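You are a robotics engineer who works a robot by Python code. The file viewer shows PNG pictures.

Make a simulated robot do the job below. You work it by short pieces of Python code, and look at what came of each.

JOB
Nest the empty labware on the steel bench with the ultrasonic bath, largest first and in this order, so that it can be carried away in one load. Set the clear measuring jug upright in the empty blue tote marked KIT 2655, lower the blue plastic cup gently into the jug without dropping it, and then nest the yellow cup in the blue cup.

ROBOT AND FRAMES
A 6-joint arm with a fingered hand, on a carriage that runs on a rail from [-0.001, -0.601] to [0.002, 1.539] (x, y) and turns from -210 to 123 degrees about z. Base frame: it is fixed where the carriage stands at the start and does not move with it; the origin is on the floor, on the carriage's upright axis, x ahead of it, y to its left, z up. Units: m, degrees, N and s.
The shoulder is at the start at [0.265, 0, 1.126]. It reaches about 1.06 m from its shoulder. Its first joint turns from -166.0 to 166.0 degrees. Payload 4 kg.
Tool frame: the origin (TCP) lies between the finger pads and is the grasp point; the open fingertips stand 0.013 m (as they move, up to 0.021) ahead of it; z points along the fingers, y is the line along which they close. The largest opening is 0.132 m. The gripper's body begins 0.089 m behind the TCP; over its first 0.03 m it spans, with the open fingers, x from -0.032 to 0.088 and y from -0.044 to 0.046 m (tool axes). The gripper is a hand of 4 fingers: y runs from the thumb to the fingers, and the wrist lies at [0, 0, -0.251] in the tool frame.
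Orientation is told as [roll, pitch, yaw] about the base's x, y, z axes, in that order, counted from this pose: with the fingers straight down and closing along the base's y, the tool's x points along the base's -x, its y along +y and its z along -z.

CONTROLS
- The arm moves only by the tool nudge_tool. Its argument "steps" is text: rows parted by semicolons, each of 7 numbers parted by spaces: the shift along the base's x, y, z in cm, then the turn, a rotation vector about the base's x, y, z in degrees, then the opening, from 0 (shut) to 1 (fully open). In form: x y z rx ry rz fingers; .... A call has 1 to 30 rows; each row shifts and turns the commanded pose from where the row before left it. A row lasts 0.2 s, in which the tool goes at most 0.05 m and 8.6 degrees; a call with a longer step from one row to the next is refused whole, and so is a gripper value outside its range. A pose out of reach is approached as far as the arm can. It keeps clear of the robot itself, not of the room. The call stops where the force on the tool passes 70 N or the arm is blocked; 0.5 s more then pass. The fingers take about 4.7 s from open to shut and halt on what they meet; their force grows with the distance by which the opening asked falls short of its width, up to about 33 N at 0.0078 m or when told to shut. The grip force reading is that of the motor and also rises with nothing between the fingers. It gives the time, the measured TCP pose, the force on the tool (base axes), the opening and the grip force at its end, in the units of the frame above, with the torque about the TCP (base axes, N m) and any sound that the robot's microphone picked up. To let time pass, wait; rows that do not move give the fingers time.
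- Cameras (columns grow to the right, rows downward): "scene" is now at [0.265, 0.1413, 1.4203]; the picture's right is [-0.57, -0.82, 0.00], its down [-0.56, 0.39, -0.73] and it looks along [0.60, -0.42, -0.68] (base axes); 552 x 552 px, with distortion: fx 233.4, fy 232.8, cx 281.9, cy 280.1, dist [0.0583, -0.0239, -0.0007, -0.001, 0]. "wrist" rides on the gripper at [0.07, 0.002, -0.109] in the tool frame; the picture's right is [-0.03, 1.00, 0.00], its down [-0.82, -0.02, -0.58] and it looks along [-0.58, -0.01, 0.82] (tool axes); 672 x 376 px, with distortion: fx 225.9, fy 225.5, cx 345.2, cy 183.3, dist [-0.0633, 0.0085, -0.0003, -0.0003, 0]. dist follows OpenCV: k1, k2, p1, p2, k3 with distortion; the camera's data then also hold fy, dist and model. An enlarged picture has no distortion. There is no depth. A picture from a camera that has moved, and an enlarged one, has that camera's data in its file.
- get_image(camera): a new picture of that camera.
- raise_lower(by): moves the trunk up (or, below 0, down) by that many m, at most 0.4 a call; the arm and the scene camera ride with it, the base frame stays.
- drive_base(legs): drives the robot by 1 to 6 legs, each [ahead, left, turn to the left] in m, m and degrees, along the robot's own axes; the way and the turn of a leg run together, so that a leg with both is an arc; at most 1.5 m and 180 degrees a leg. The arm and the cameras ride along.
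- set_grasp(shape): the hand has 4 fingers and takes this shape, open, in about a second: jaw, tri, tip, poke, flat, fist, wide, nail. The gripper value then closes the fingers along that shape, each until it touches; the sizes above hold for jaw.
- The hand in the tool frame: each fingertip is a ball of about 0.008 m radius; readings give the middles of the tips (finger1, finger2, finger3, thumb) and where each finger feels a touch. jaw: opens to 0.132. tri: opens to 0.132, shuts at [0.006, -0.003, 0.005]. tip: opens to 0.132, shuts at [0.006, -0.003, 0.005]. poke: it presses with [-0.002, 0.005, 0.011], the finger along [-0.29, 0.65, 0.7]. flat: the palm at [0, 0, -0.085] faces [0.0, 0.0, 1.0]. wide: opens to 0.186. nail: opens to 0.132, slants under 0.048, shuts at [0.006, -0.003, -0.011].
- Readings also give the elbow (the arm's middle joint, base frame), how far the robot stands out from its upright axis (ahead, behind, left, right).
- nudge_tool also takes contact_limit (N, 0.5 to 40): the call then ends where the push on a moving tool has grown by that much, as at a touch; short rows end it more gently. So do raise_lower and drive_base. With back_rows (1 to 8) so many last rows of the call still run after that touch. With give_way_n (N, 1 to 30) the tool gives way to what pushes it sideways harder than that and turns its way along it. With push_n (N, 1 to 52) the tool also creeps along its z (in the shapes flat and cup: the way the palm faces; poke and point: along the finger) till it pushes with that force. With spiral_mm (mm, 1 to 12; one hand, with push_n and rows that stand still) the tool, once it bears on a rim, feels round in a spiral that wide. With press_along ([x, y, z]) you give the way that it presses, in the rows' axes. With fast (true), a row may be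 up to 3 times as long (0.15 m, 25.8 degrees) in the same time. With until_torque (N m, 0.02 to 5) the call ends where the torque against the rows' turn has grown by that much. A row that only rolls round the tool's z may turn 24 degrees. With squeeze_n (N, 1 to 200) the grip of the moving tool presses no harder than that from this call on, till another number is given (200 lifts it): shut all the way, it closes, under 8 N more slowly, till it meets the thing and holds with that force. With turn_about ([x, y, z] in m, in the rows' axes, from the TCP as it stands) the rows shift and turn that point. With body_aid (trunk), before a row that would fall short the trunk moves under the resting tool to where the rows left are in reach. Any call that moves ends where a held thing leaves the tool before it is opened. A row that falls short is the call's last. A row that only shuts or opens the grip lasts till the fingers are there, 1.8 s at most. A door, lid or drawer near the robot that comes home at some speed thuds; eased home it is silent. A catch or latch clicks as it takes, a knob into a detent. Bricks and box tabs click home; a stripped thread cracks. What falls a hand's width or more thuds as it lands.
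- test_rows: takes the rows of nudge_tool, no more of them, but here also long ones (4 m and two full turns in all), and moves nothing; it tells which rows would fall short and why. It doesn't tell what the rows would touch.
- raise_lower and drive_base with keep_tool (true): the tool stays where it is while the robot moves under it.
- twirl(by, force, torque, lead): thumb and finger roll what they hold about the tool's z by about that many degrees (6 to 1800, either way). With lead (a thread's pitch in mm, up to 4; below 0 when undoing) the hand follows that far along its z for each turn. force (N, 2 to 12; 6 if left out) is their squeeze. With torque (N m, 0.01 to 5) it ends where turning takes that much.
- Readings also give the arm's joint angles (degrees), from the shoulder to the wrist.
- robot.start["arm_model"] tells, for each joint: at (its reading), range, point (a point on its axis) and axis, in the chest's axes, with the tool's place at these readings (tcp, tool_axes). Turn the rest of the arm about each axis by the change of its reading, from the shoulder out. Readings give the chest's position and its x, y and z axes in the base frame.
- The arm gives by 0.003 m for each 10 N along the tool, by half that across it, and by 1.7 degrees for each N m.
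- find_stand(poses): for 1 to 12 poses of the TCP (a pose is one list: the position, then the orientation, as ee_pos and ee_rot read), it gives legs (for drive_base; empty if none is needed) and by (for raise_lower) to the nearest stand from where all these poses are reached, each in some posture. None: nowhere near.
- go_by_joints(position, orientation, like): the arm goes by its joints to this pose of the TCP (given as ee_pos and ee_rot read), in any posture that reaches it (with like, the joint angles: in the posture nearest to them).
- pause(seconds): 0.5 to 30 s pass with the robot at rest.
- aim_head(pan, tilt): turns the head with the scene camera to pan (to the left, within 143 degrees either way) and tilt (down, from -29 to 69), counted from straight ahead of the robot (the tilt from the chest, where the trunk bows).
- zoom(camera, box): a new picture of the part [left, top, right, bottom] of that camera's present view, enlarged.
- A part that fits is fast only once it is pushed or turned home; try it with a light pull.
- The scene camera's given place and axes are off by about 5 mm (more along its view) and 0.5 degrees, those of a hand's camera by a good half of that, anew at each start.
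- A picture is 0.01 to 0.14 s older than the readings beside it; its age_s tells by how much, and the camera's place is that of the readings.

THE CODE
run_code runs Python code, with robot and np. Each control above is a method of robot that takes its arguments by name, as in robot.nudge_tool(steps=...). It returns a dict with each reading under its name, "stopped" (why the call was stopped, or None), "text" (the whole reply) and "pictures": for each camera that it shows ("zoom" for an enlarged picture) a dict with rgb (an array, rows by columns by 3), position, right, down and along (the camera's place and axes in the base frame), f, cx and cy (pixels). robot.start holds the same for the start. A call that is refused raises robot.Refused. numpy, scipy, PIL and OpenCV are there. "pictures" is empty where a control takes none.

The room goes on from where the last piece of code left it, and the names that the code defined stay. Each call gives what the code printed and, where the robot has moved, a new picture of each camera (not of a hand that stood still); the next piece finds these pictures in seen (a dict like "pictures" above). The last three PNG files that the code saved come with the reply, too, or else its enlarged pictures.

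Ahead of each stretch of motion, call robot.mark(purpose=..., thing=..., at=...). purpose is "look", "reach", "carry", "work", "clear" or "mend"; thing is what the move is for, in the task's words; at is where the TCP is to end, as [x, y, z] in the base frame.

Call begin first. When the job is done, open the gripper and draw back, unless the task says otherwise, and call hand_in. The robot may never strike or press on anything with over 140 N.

Request:
begin()

```text
The code runs in /workdir/runs/start0.
clock: 0.0
ee_pos: [0.5788, 0.2331, 1.1566]
ee_rot: [0.0, 0.0, 0.1]
wrist_force: [0.0, -0.2, 0.1]
torque: [-0.02, -0.01, -0.02]
grip_width: 0.1317
finger_force: 0.1
shape: jaw
fingertips: [[0.0175, 0.0738, 0.0055], [-0.0182, 0.0735, 0.0045], [-0.0188, -0.0743, 0.0047], [0.0174, -0.0741, 0.0046]]
joint angles: [-36.6, 0.0, 0.0, 118.0, 0.0, 62.1, -53.4]
elbow: [0.2946, 0.0228, 1.5499]
trunk travel left (down, up): [-0.441, 0.187]
robot x, y, heading: [-0.0023, -0.0006, -0.3]
stands out: [0.639, 0.3, 1.769, 0.831]
chest position: [0.2662, -0.0003, 1.1258]
chest axes: [[1.0, 0.0, 0.0], [0.0, 1.0, 0.0], [0.0, 0.0, 1.0]]
head pan, tilt: [-34.8, 43.0]
at 0 s; pictures: scene, wrist
```

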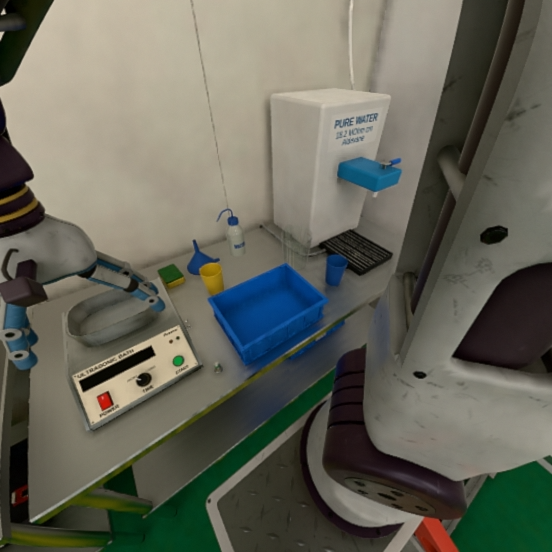

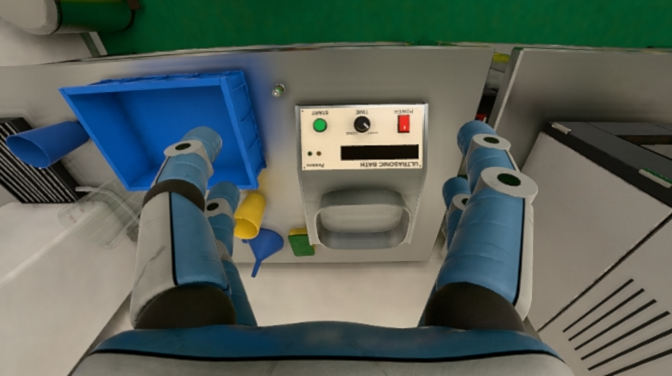

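```python
import json
from PIL import Image
print({k:v for k,v in robot.start.items() if k not in('pictures',)})
for c,p in robot.start['pictures'].items():
    print(c,{k:v for k,v in p.items() if k!='rgb'})
S0=robot.start['pictures']['scene'];W0=robot.start['pictures']['wrist']
z1=robot.zoom(camera='scene',box=[180,190,380,390])
print(z1['text'])
z1=z1['pictures']['zoom']
print({k:v for k,v in z1.items() if k!='rgb'},z1['rgb'].shape)
z2=robot.zoom(camera='scene',box=[265,205,360,300])['pictures']['zoom']
z3=robot.zoom(camera='wrist',box=[0,60,280,300])['pictures']['zoom']
```

```text
{'stopped': None, 'text': 'clock: 0.0\nee_pos: [0.5788, 0.2331, 1.1566]\nee_rot: [0.0, 0.0, 0.1]\nwrist_force: [0.0, -0.2, 0.1]\ntorque: [-0.02, -0.01, -0.02]\ngrip_width: 0.1317\nfinger_force: 0.1\nshape: jaw\nfingertips: [[0.0175, 0.0738, 0.0055], [-0.0182, 0.0735, 0.0045], [-0.0188, -0.0743, 0.0047], [0.0174, -0.0741, 0.0046]]\njoint angles: [-36.6, 0.0, 0.0, 118.0, 0.0, 62.1, -53.4]\nelbow: [0.2946, 0.0228, 1.5499]\ntrunk travel left (down, up): [-0.441, 0.187]\nrobot x, y, heading: [-0.0023, -0.0006, -0.3]\nstands out: [0.639, 0.3, 1.769, 0.831]\nchest position: [0.2662, -0.0003, 1.1258]\nchest axes: [[1.0, 0.0, 0.0], [0.0, 1.0, 0.0], [0.0, 0.0, 1.0]]\nhead pan, tilt: [-34.8, 43.0]', 'clock': 0.0, 'ee_pos': [0.5788, 0.2331, 1.1566], 'ee_rot': [0.0, 0.0, 0.1], 'wrist_force': [0.0, -0.2, 0.1], 'torque': [-0.02, -0.01, -0.02], 'grip_width': 0.1317, 'finger_force': 0.1, 'shape': 'jaw', 'fingertips': [[0.0175, 0.0738, 0.0055], [-0.0182, 0.0735, 0.0045], [-0.0188, -0.0743, 0.0047], [0.0174, -0.0741, 0.0046]], 'joint angles': [-36.6, 0.0, 0.0, 118.0, 0.0, 62.1, -53.4], 'elbow': [0.2946, 0.0228, 1.5499], 'trunk travel left (down, up)': [-0.441, 0.187], 'robot x, y, heading': [-0.0023, -0.0006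, -0.3], 'stands out': [0.639, 0.3, 1.769, 0.831], 'chest position': [0.2662, -0.0003, 1.1258], 'chest axes': [[1.0, 0.0, 0.0], [0.0, 1.0, 0.0], [0.0, 0.0, 1.0]], 'head pan, tilt': [-34.8, 43.0], 'arm_model': {'at': [-36.62, -0.05, 0.0, 117.96, 0.0, 62.09, -53.38], 'range': [[-164.0, 164.0], [-84.0, 118.0], [0.0, 0.0], [2.0, 147.0], [-164.0, 164.0], [-115.0, 115.0], [-172.0, 172.0]], 'point': [[0.0, 0.0, -0.1625], [0.0, 0.0, 0.0], [-0.0001, -0.0001, 0.1272], [0.0319, 0.0237, 0.424], [0.1322, 0.0983, 0.4031], [0.3136, 0.2331, 0.2834], [0.3136, 0.2331, 0.2134]], 'axis': [[0.0, 0.0, -1.0], [-0.5966, 0.8026, 0.0], [0.0, 0.0, 0.0], [-0.5966, 0.8026, 0.0], [0.7092, 0.5272, -0.4681], [-0.5966, 0.8026, -0.0001], [0.0, -0.0001, -1.0]], 'slides': [False, False, False, False, False, False, False], 'tcp': [0.3136, 0.233, 0.0321], 'tool_axes': [[-1.0, 0.0, 0.0], [0.0, 1.0, -0.0001], [0.0, -0.0001, -1.0]]}}
scene {'position': array([0.265 , 0.1413, 1.4203]), 'right': array([-0.5704, -0.8214,  0.    ]), 'down': array([-0.5605,  0.3892, -0.731 ]), 'along': array([ 0.6004, -0.417 , -0.6824]), 'f': 233.4, 'cx': 281.9, 'cy': 280.1, 'fy': 232.8, 'dist': array([ 0.0583, -0.0239, -0.0007, -0.001 ,  0.    ]), 'model': 'radial', 'age_s': 0.028}
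wrist {'position': array([0.5097, 0.2346, 1.2667]), 'right': array([ 2.420e-02,  9.997e-01, -1.000e-04]), 'down': array([ 0.8158, -0.0197,  0.578 ]), 'along': array([ 0.5778, -0.0141, -0.816 ]), 'f': 225.9, 'cx': 345.2, 'cy': 183.3, 'fy': 225.5, 'dist': array([-0.0633,  0.0085, -0.0003, -0.0003,  0.    ]), 'model': 'radial', 'age_s': 0.043}
2.78 times; it has an f, cx and cy of its own
{'position': array([0.265 , 0.1413, 1.4203]), 'right': array([-0.5704, -0.8214,  0.    ]), 'down': array([-0.5605,  0.3892, -0.731 ]), 'along': array([ 0.6004, -0.417 , -0.6824]), 'f': 648.8, 'cx': 280.7, 'cy': 248.8, 'age_s': 0.028} (552, 552, 3)
at 0 s; pictures: 002_zoom.png, 003_zoom.png, 004_zoom.png
```

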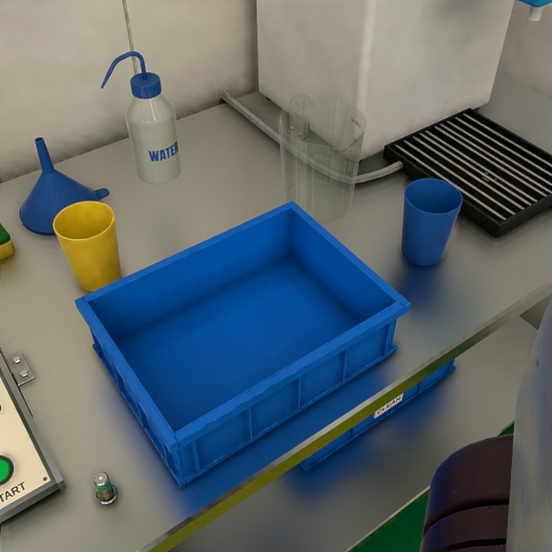

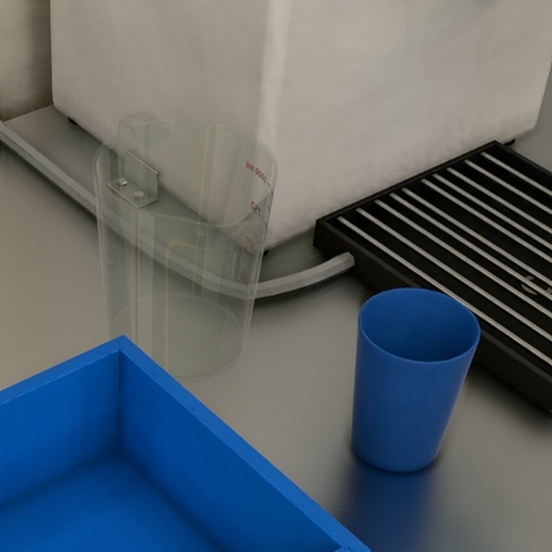

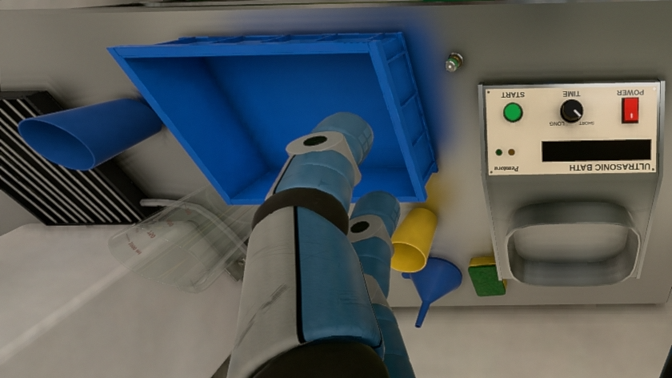

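```python
def zm(cam,box,name=None):
    p=robot.zoom(camera=cam,box=box)['pictures']['zoom']
    if name: Image.fromarray(p['rgb']).resize((p['rgb'].shape[1]*2,p['rgb'].shape[0]*2),Image.BICUBIC).save(name)
    return p
z4=zm('scene',[205,255,335,385],'a.png')
z5=zm('scene',[270,215,330,275],'b.png')
z6=zm('wrist',[40,175,160,265],'c.png')
```

```text
at 0 s; pictures: a.png, b.png, c.png
```

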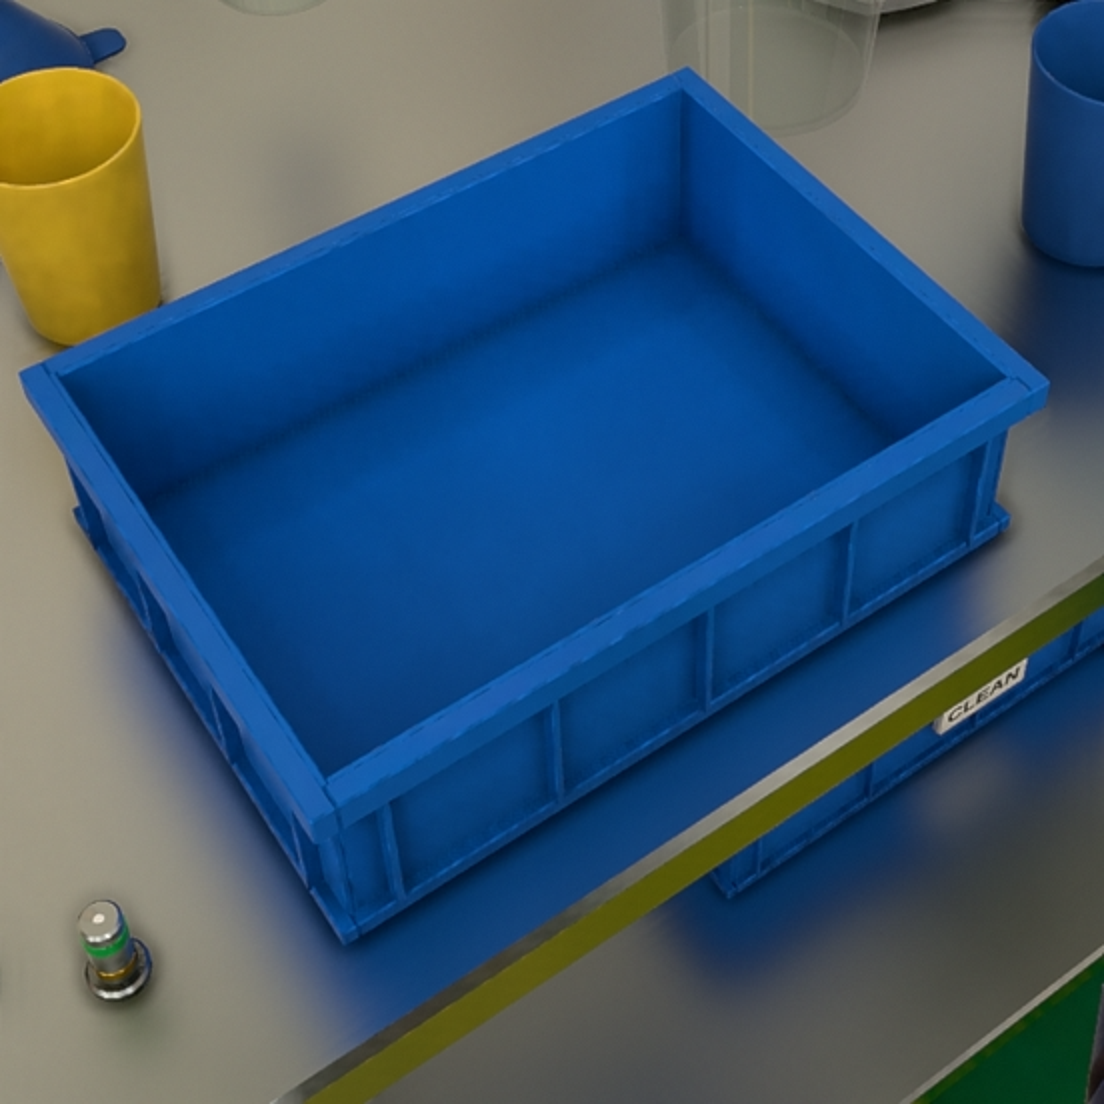

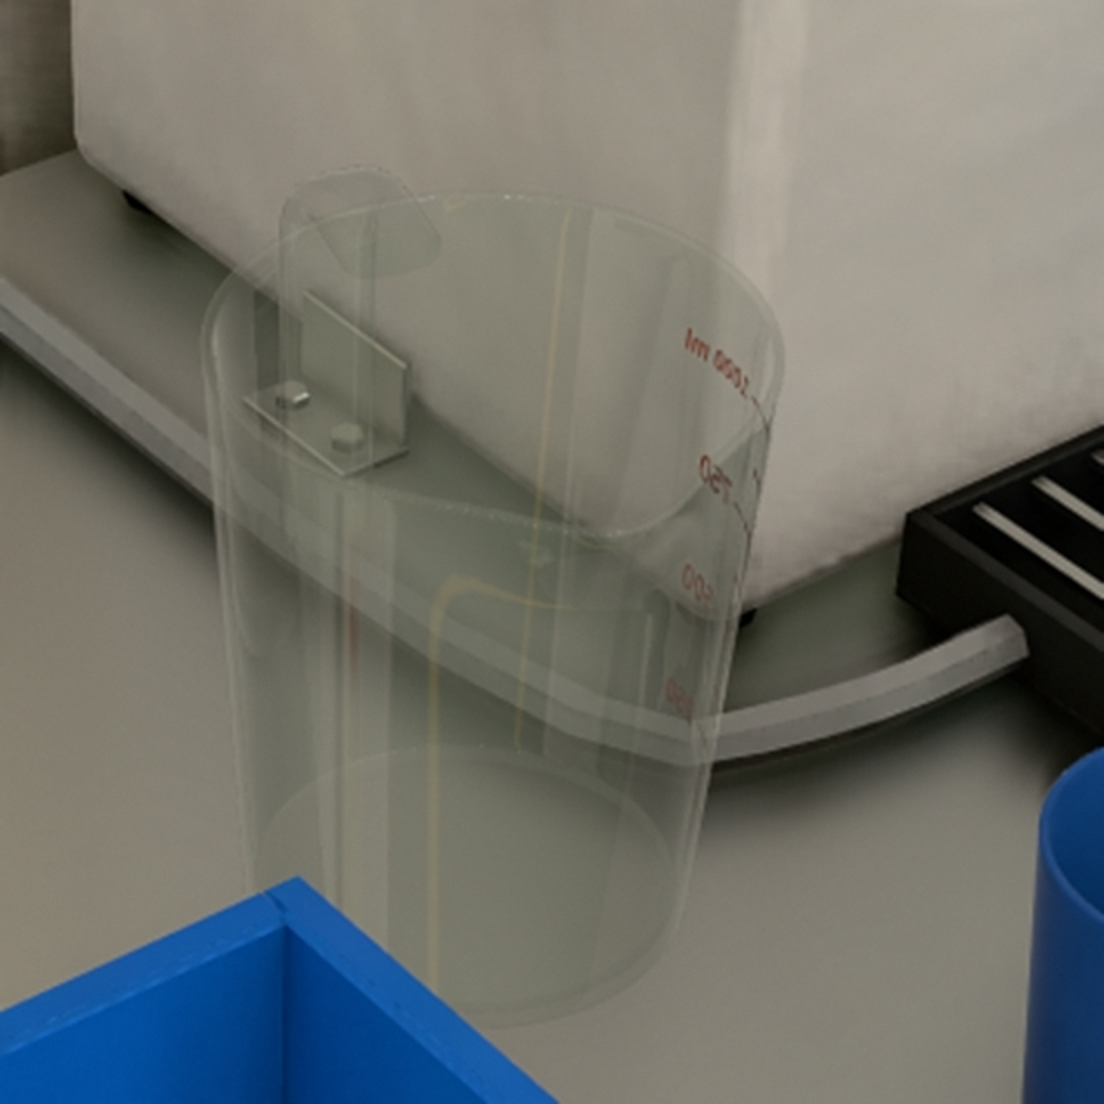

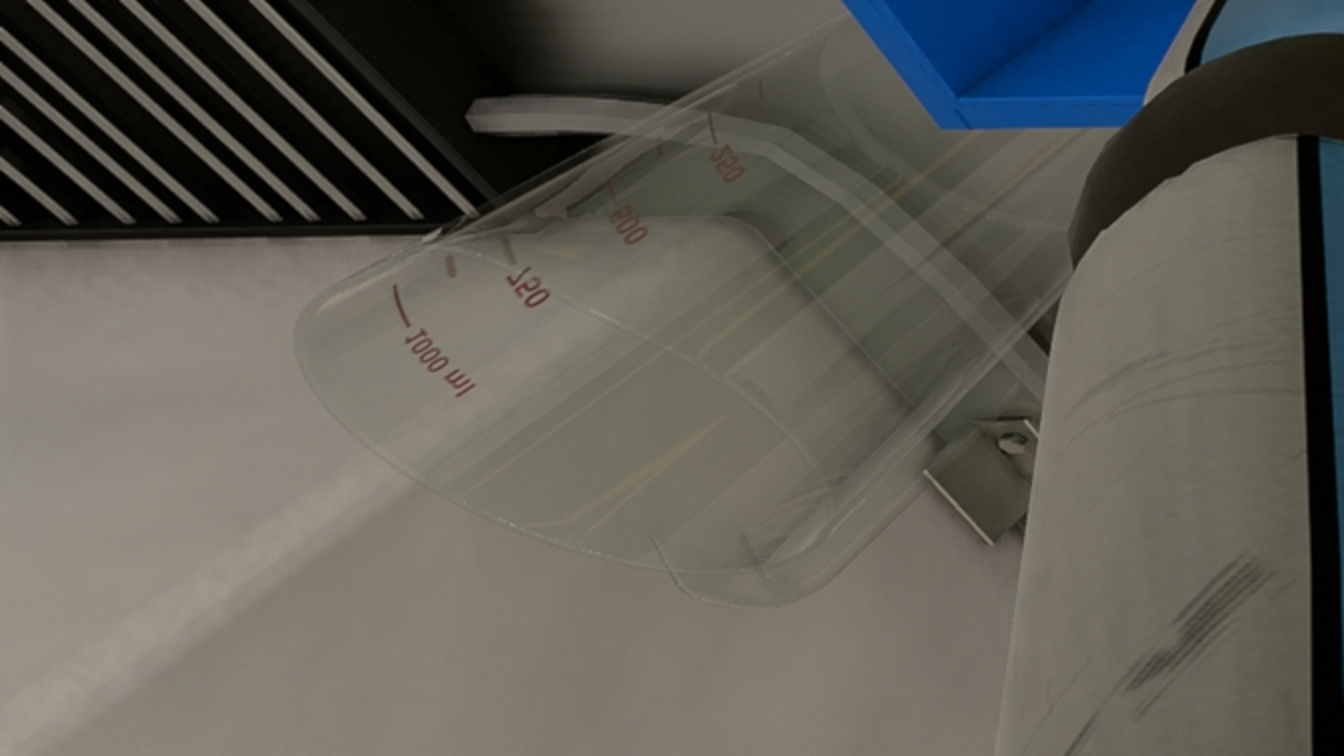

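```python
import cv2
np.set_printoptions(precision=4,suppress=True)
def ray(p,u,v):
    fx=p['f'];fy=p.get('fy',fx)
    if 'dist' in p and p['dist'] is not None:
        K=np.array([[fx,0,p['cx']],[0,fy,p['cy']],[0,0,1.]])
        x,y=cv2.undistortPointsIter(np.array([[[u,v]]],float),K,np.array(p['dist'],float),None,None,(cv2.TERM_CRITERIA_COUNT|cv2.TERM_CRITERIA_EPS,100,1e-9))[0,0]
    else: x=(u-p['cx'])/fx;y=(v-p['cy'])/fy
    d=x*np.array(p['right'])+y*np.array(p['down'])+np.array(p['along'])
    return np.array(p['position']),d/np.linalg.norm(d)
def proj(p,P):
    P=np.atleast_2d(P)-np.array(p['position'])
    c=np.stack([P@np.array(p['right']),P@np.array(p['down']),P@np.array(p['along'])],1)
    fx=p['f'];fy=p.get('fy',fx)
    K=np.array([[fx,0,p['cx']],[0,fy,p['cy']],[0,0,1.]])
    d=np.array(p['dist'],float) if p.get('dist') is not None else np.zeros(5)
    return cv2.projectPoints(c,np.zeros(3),np.zeros(3),K,d)[0][:,0]
def tri(*rs):
    A=np.zeros((3,3));b=np.zeros(3)
    for o,d in rs:
        M=np.eye(3)-np.outer(d,d);A+=M;b+=M@o
    P=np.linalg.solve(A,b)
    return P,[round(float(np.linalg.norm(np.cross(P-o,d))),4) for o,d in rs]
def onz(p,u,v,z):
    o,d=ray(p,u,v);return o+d*(z-o[2])/d[2]
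h=lambda u,v:((u+.5)/2-.5,(v+.5)/2-.5)
for a,b in [((688,67),(228,204)),((1049,383),(108,48)),((310,822),(383,38)),((20,372),(425,201))]:
    print(tri(ray(z4,*h(*a)),ray(z3,*b)))
print(tri(ray(z5,*h(297,877)),ray(z6,*h(941,128))))
print('bracket',tri(ray(z5,*h(305,291)),ray(z6,*h(991,544))),tri(ray(z5,*h(407,366)),ray(z6,*h(924,472))))
z7=zm('wrist',[0,100,110,190],'a.png')
z8=zm('wrist',[200,160,320,280],'b.png')
z9=zm('wrist',[190,50,310,130],'c.png')
```

```text
(array([ 0.7704, -0.2278,  0.9137]), [0.0031, 0.0031])
(array([ 0.566 , -0.2345,  0.9074]), [0.002, 0.002])
(array([0.5657, 0.0539, 0.8991]), [0.0041, 0.0041])
(array([0.7684, 0.0556, 0.9144]), [0.0005, 0.0005])
(array([ 0.7701, -0.2274,  0.9148]), [0.0027, 0.0027])
bracket (array([ 0.9987, -0.3947,  0.8652]), [0.0057, 0.0057]) (array([ 0.9613, -0.3976,  0.8631]), [0.005, 0.005])
at 0 s; pictures: a.png, b.png, c.png
```

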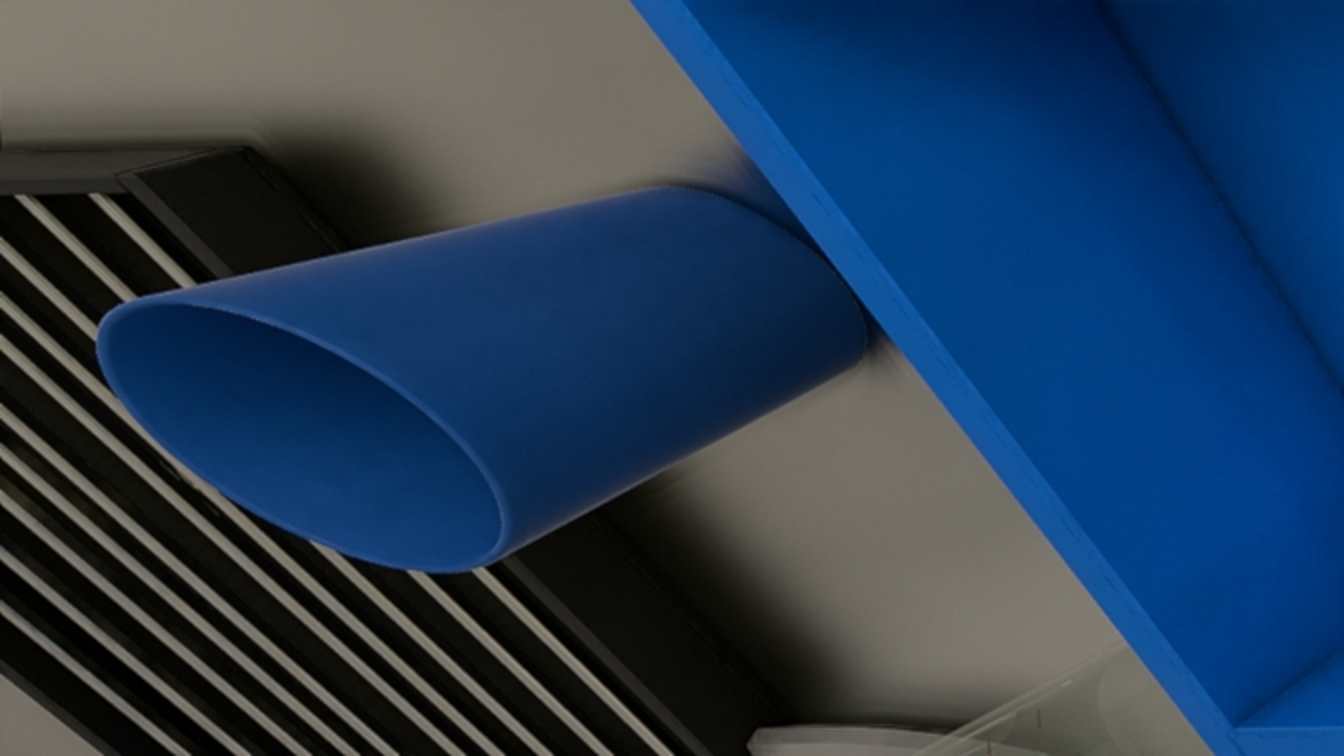

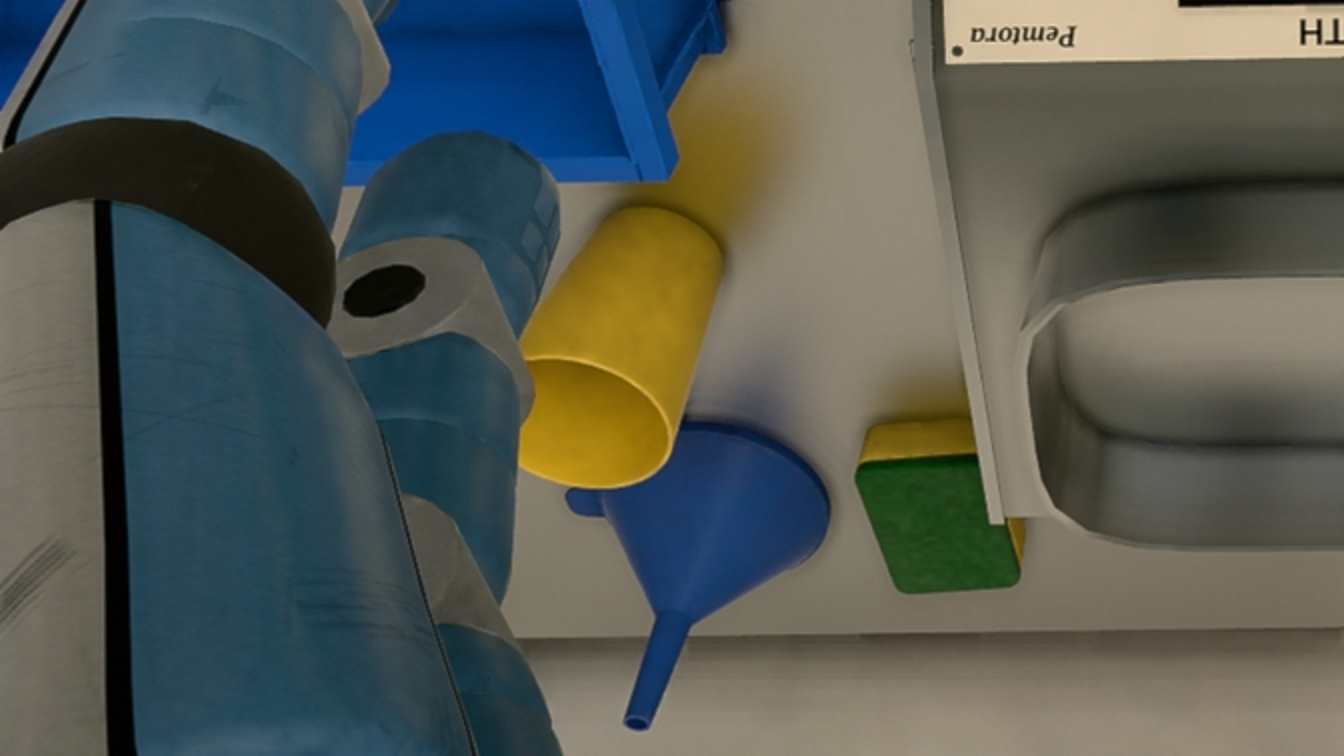

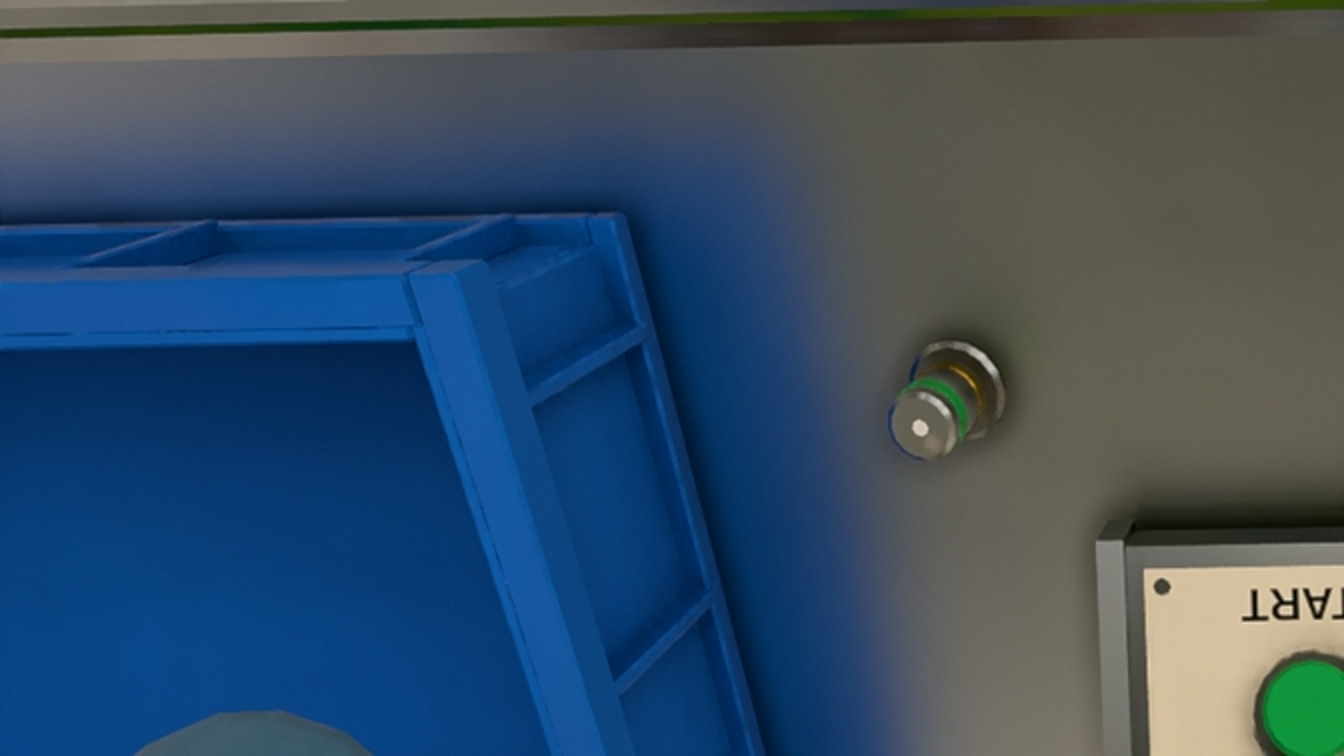

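```python
z10=zm('scene',[310,245,360,295],'a.png')
z11=zm('scene',[187,253,237,303],'b.png')
z12=zm('scene',[60,310,240,440],'c.png')
```

```text
at 0 s; pictures: a.png, b.png, c.png
```

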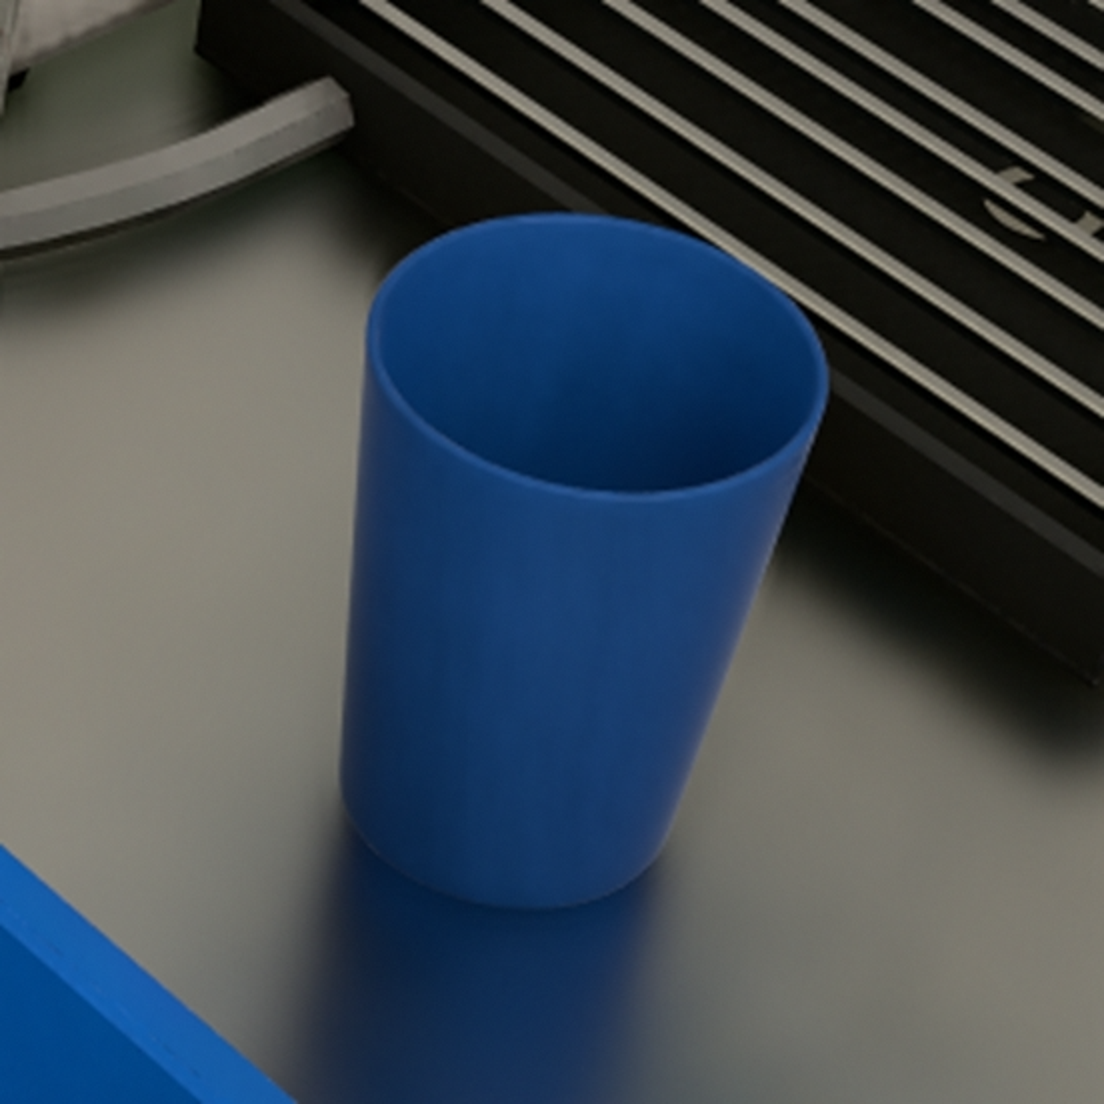

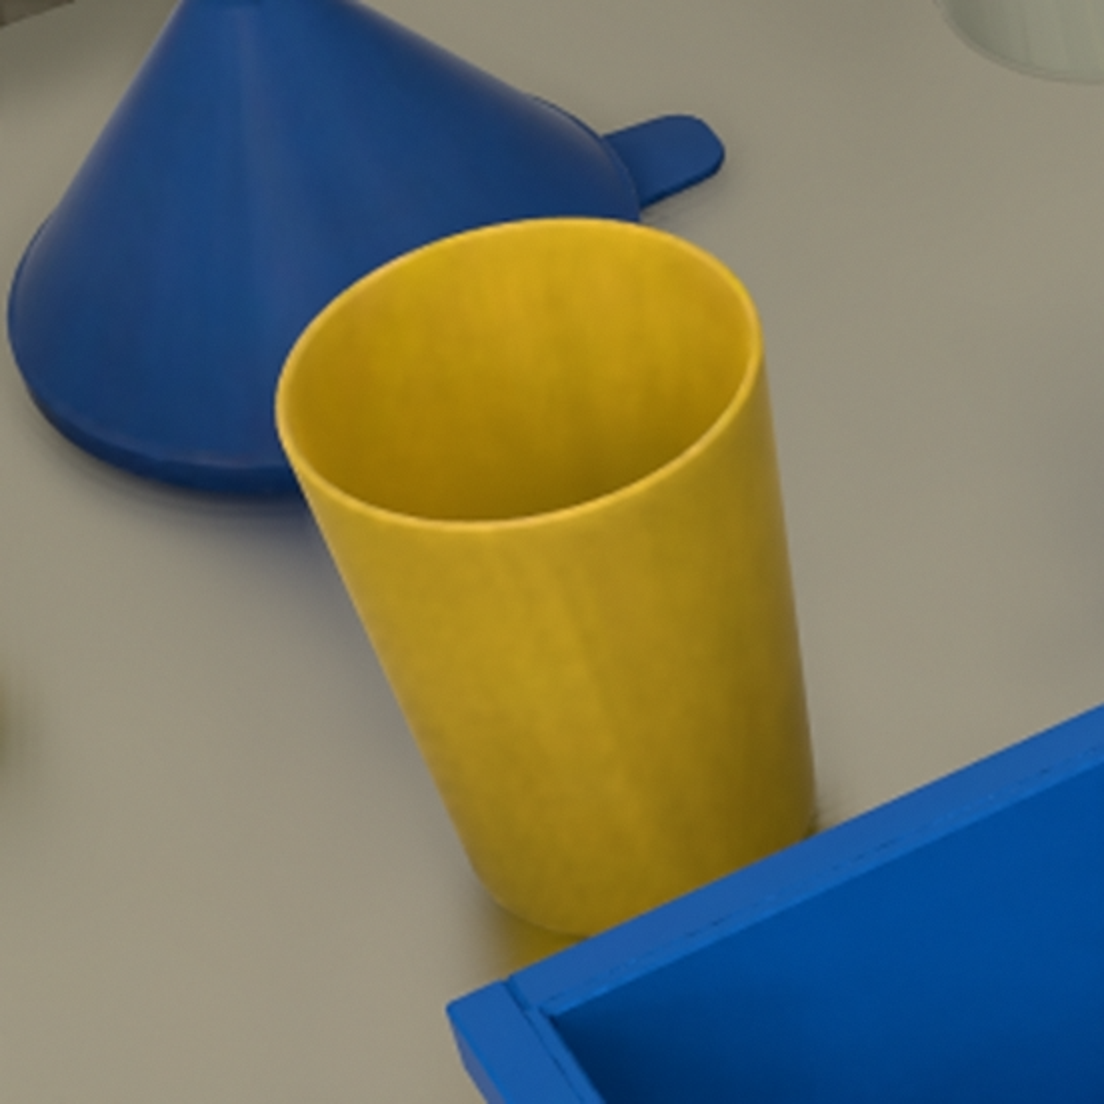

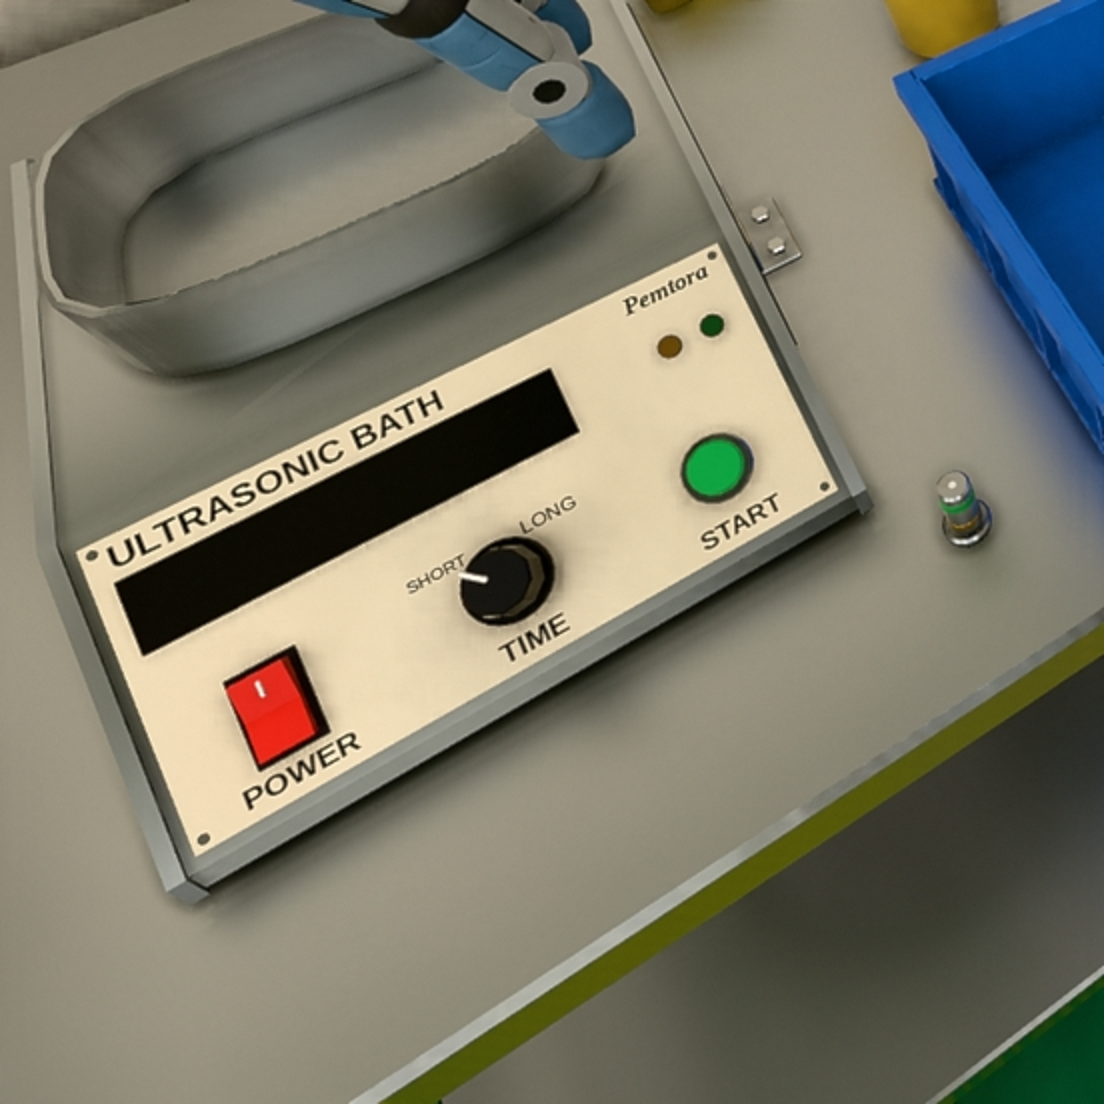

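```python
from scipy.optimize import least_squares
from scipy.spatial.transform import Rotation as Rot
for p in (z1,z2,z4,z5,z10,z11,z12,S0): p['cam']='s'
for p in (z3,z6,z7,z8,z9,W0): p['cam']='w'
def corr(p,e):
    # e: 3 shift (camera axes), 3 rot (camera axes)
    R=np.stack([p['right'],p['down'],p['along']],1)
    R2=R@Rot.from_rotvec(e[3:]).as_matrix()
    q=dict(p);q['position']=p['position']+R@e[:3];q['right'],q['down'],q['along']=R2.T
    return q
H=lambda L:[h(*a) for a in L]
pts={
 'tFR':[(z5,h(297,877)),(z6,h(941,128))],
 'tFL':[(z11,h(446,1006)),(z8,h(668,181))],
 'tNL':[(z4,h(310,822)),(z9,h(457,274))],
 'tNR':[(z4,h(1049,383)),(z3,(107.5,48))],
 'bNL':[(z4,h(345,944)),(z9,h(625,213))],
 'pin':[(z4,h(99,918)),(z9,h(920,428))],
 'sc1':[(z12,h(824.5,486.5)),(z9,h(1162,586))],
 'sc2':[(z12,h(712,255.5)),(z8,h(957.5,51))],
 'br1':[(z5,h(305,291)),(z6,h(991,544))],
 'br2':[(z5,h(407,366)),(z6,h(924,472))],
 'fun':[(z1,(39.5,139.5)),(z8,h(637,722))],
}
circ={
 'Btop':[(z10,H([(367,340),(385,278),(450,230),(560,212),(680,232),(770,283),(828,370),(800,440),(730,485),(640,499),(520,479),(420,425)])),
         (z7,H([(97,345),(120,307),(170,298),(260,318),(370,368),(460,436),(510,515),(490,559),(440,574),(340,548),(230,497),(140,425)]))],
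 'Bbot':[(z10,H([(345,805),(380,858),(450,897),(530,909),(600,897),(655,862)])),(z7,H([(680,186),(740,203),(850,285),(867,335)]))],
 'Ytop':[(z11,H([(276,405),(300,335),(380,268),(480,227),(580,217),(680,236),(745,285),(762,345),(735,415),(660,477),(560,518),(460,531),(370,514),(300,465)])),
         (z8,H([(550,356),(610,366),(655,396),(674,435),(655,473),(600,489),(550,482),(522,467)]))],
 'Ybot':[(z11,H([(490,895),(530,922),(575,936)])),(z8,H([(620,211),(650,206),(690,218),(716,241),(722,262)]))],
 'Jtop':[(z5,H([(201,345),(225,280),(290,230),(420,195),(510,193),(600,206),(700,246),(765,300),(786,360),(768,425),(450,510),(540,523),(350,478)])),
         (z6,H([(293,345),(310,305),(320,400),(400,472),(500,524),(600,558),(700,575),(600,315),(680,355),(780,425),(825,480)]))],
 'Jbot':[(z5,H([(500,1028),(580,1015),(650,975),(680,930)]))],
}
def circ_res(p,uvs,c,r):
    out=[]
    th=np.linspace(0,2*np.pi,361)
    C=proj(p,np.stack([c[0]+r*np.cos(th),c[1]+r*np.sin(th),np.full_like(th,c[2])],1))
    for uv in uvs:
        uv=np.array(uv);d=np.linalg.norm(C[:-1]-uv,axis=1);i=d.argmin()
        t=C[(i+1)%360]-C[(i-1)%360];t/=np.linalg.norm(t)
        e=uv-C[i];out.append((e[0]*t[1]-e[1]*t[0])/p['f'])
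    return out
pn=list(pts)
x0=np.concatenate([np.zeros(12),np.concatenate([tri(*[ray(p,*uv) for p,uv in pts[k]])[0] for k in pn]),
  [0.83, .63,-.33,.94,.037,.03, .83,.02,.93,.035,.028, .83,-.3,.99,.055,.05]])
def unpack(x):
    E={'s':x[:6],'w':x[6:12]};P=dict(zip(pn,x[12:12+3*len(pn)].reshape(-1,3)));y=x[12+3*len(pn):]
    return E,P,y[0],dict(zip('BYJ',y[1:].reshape(3,5)))
def res(x):
    E,P,zb,O=unpack(x);r=[];sg=0.0008
    r+=list(E['s']/np.array([.004,.004,.007,.007,.007,.007]));r+=list(E['w']/np.array([.002,.002,.004,.004,.004,.004]))
    for k in pn:
        for p,uv in pts[k]:
            r+=list((proj(corr(p,E[p['cam']]),P[k])[0]-uv)/p['f']/sg/1.5)
    zt=np.mean([P[k][2] for k in pn if k[0]=='t'])
    r+=[(P[k][2]-zt)/.0005 for k in pn if k[0]=='t']+[(P['bNL'][2]-zb)/.002]
    for k,L in circ.items():
        o=O[k[0]]
        c,rr=((o[0],o[1],o[2]),o[3]) if 'top' in k else ((o[0],o[1],zb+.001),o[4])
        for p,uvs in L: r+=list(np.array(circ_res(corr(p,E[p['cam']]),uvs,c,rr))/sg/1.5)
    return np.array(r)
sol=least_squares(res,x0,loss='soft_l1',x_scale=0.01,diff_step=None)
E,P,zb,O=unpack(sol.x);print(sol.cost,len(sol.fun));print(E);print(P);print(zb,O);print(np.round(sol.fun,1))
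```

```text
18.48489096285653 153
{'s': array([-0.    , -0.0026,  0.0005, -0.0069,  0.0092,  0.01  ]), 'w': array([ 0.0002, -0.0005,  0.0004, -0.0058,  0.0041, -0.0008])}
{'tFR': array([ 0.787 , -0.2508,  0.892 ]), 'tFL': array([0.7882, 0.0461, 0.892 ]), 'tNL': array([0.5706, 0.0469, 0.8919]), 'tNR': array([ 0.5702, -0.2491,  0.8919]), 'bNL': array([0.574 , 0.043 , 0.8059]), 'pin': array([0.6104, 0.1061, 0.8385]), 'sc1': array([0.6474, 0.15  , 0.8279]), 'sc2': array([0.7436, 0.1498, 0.8837]), 'br1': array([ 1.0341, -0.4346,  0.833 ]), 'br2': array([ 0.9929, -0.4359,  0.8322]), 'fun': array([ 1.0551, -0.0232,  0.9276])}
0.8038126533526231 {'B': array([ 0.68  , -0.3931,  0.9035,  0.0363,  0.0282]), 'Y': array([ 0.8943, -0.0124,  0.9037,  0.0367,  0.0278]), 'J': array([ 0.8479, -0.3429,  0.9477,  0.0592,  0.0493])}
[-0.  -0.7  0.1 -1.   1.3  1.4  0.1 -0.3  0.1 -1.4  1.  -0.2  1.  -0.
  0.4  0.   0.2 -0.6  0.3 -0.3 -0.3  0.1 -0.2  0.  -0.4 -0.  -0.1 -0.
  0.6  0.7  0.1  0.4  0.1 -0.2  0.1 -0.1  0.1 -0.3  0.2 -0.1  0.1 -0.5
  0.2 -0.2  0.2  0.7 -0.   0.4  0.1  0.2 -0.   0.1  0.1  0.4  0.   0.3
  0.2  0.  -0.1 -0.2  1.  -0.1 -0.1 -0.4 -0.2 -0.2  0.2 -0.3  0.2 -0.2
 -0.2  0.1  0.2 -0.2  0.3  0.3  1.  -0.  -0.8 -0.7  1.2 -0.9  1.5 -0.
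 -0.5  0.2 -0.   0.1  0.3  0.4 -0.2 -0.4 -0.1 -1.1  0.9  0.4  0.1  0.2
 -0.1 -0.  -0.1 -0.   0.  -0.2  0.1 -0.  -0.2  0.2  0.8  0.9 -0.7 -0.6
 -0.1  0.2 -0.3 -1.   0.4 -0.3  0.1  0.   0.5 -0.2 -0.4 -0.5  0.7 -0.2
 -0.2 -0.3  0.   0.2  0.2  0.6  0.3  0.  -1.6 -0.9 -3.   1.1 -0.4  1.2
 -0.1 -0.8 -0.   0.3  0.2 -0.8  0.6  0.6 -0.2  0.6 -0.1 -0.2 -0.1]
at 0 s; pictures: none, as the robot has not moved
```

```python
z13=zm('scene',[0,200,180,380],'a.png')
z14=zm('wrist',[400,100,600,340],'b.png')
z15=zm('scene',[250,80,440,290],'c.png')
```

```text
at 0 s; pictures: a.png, b.png, c.png
```

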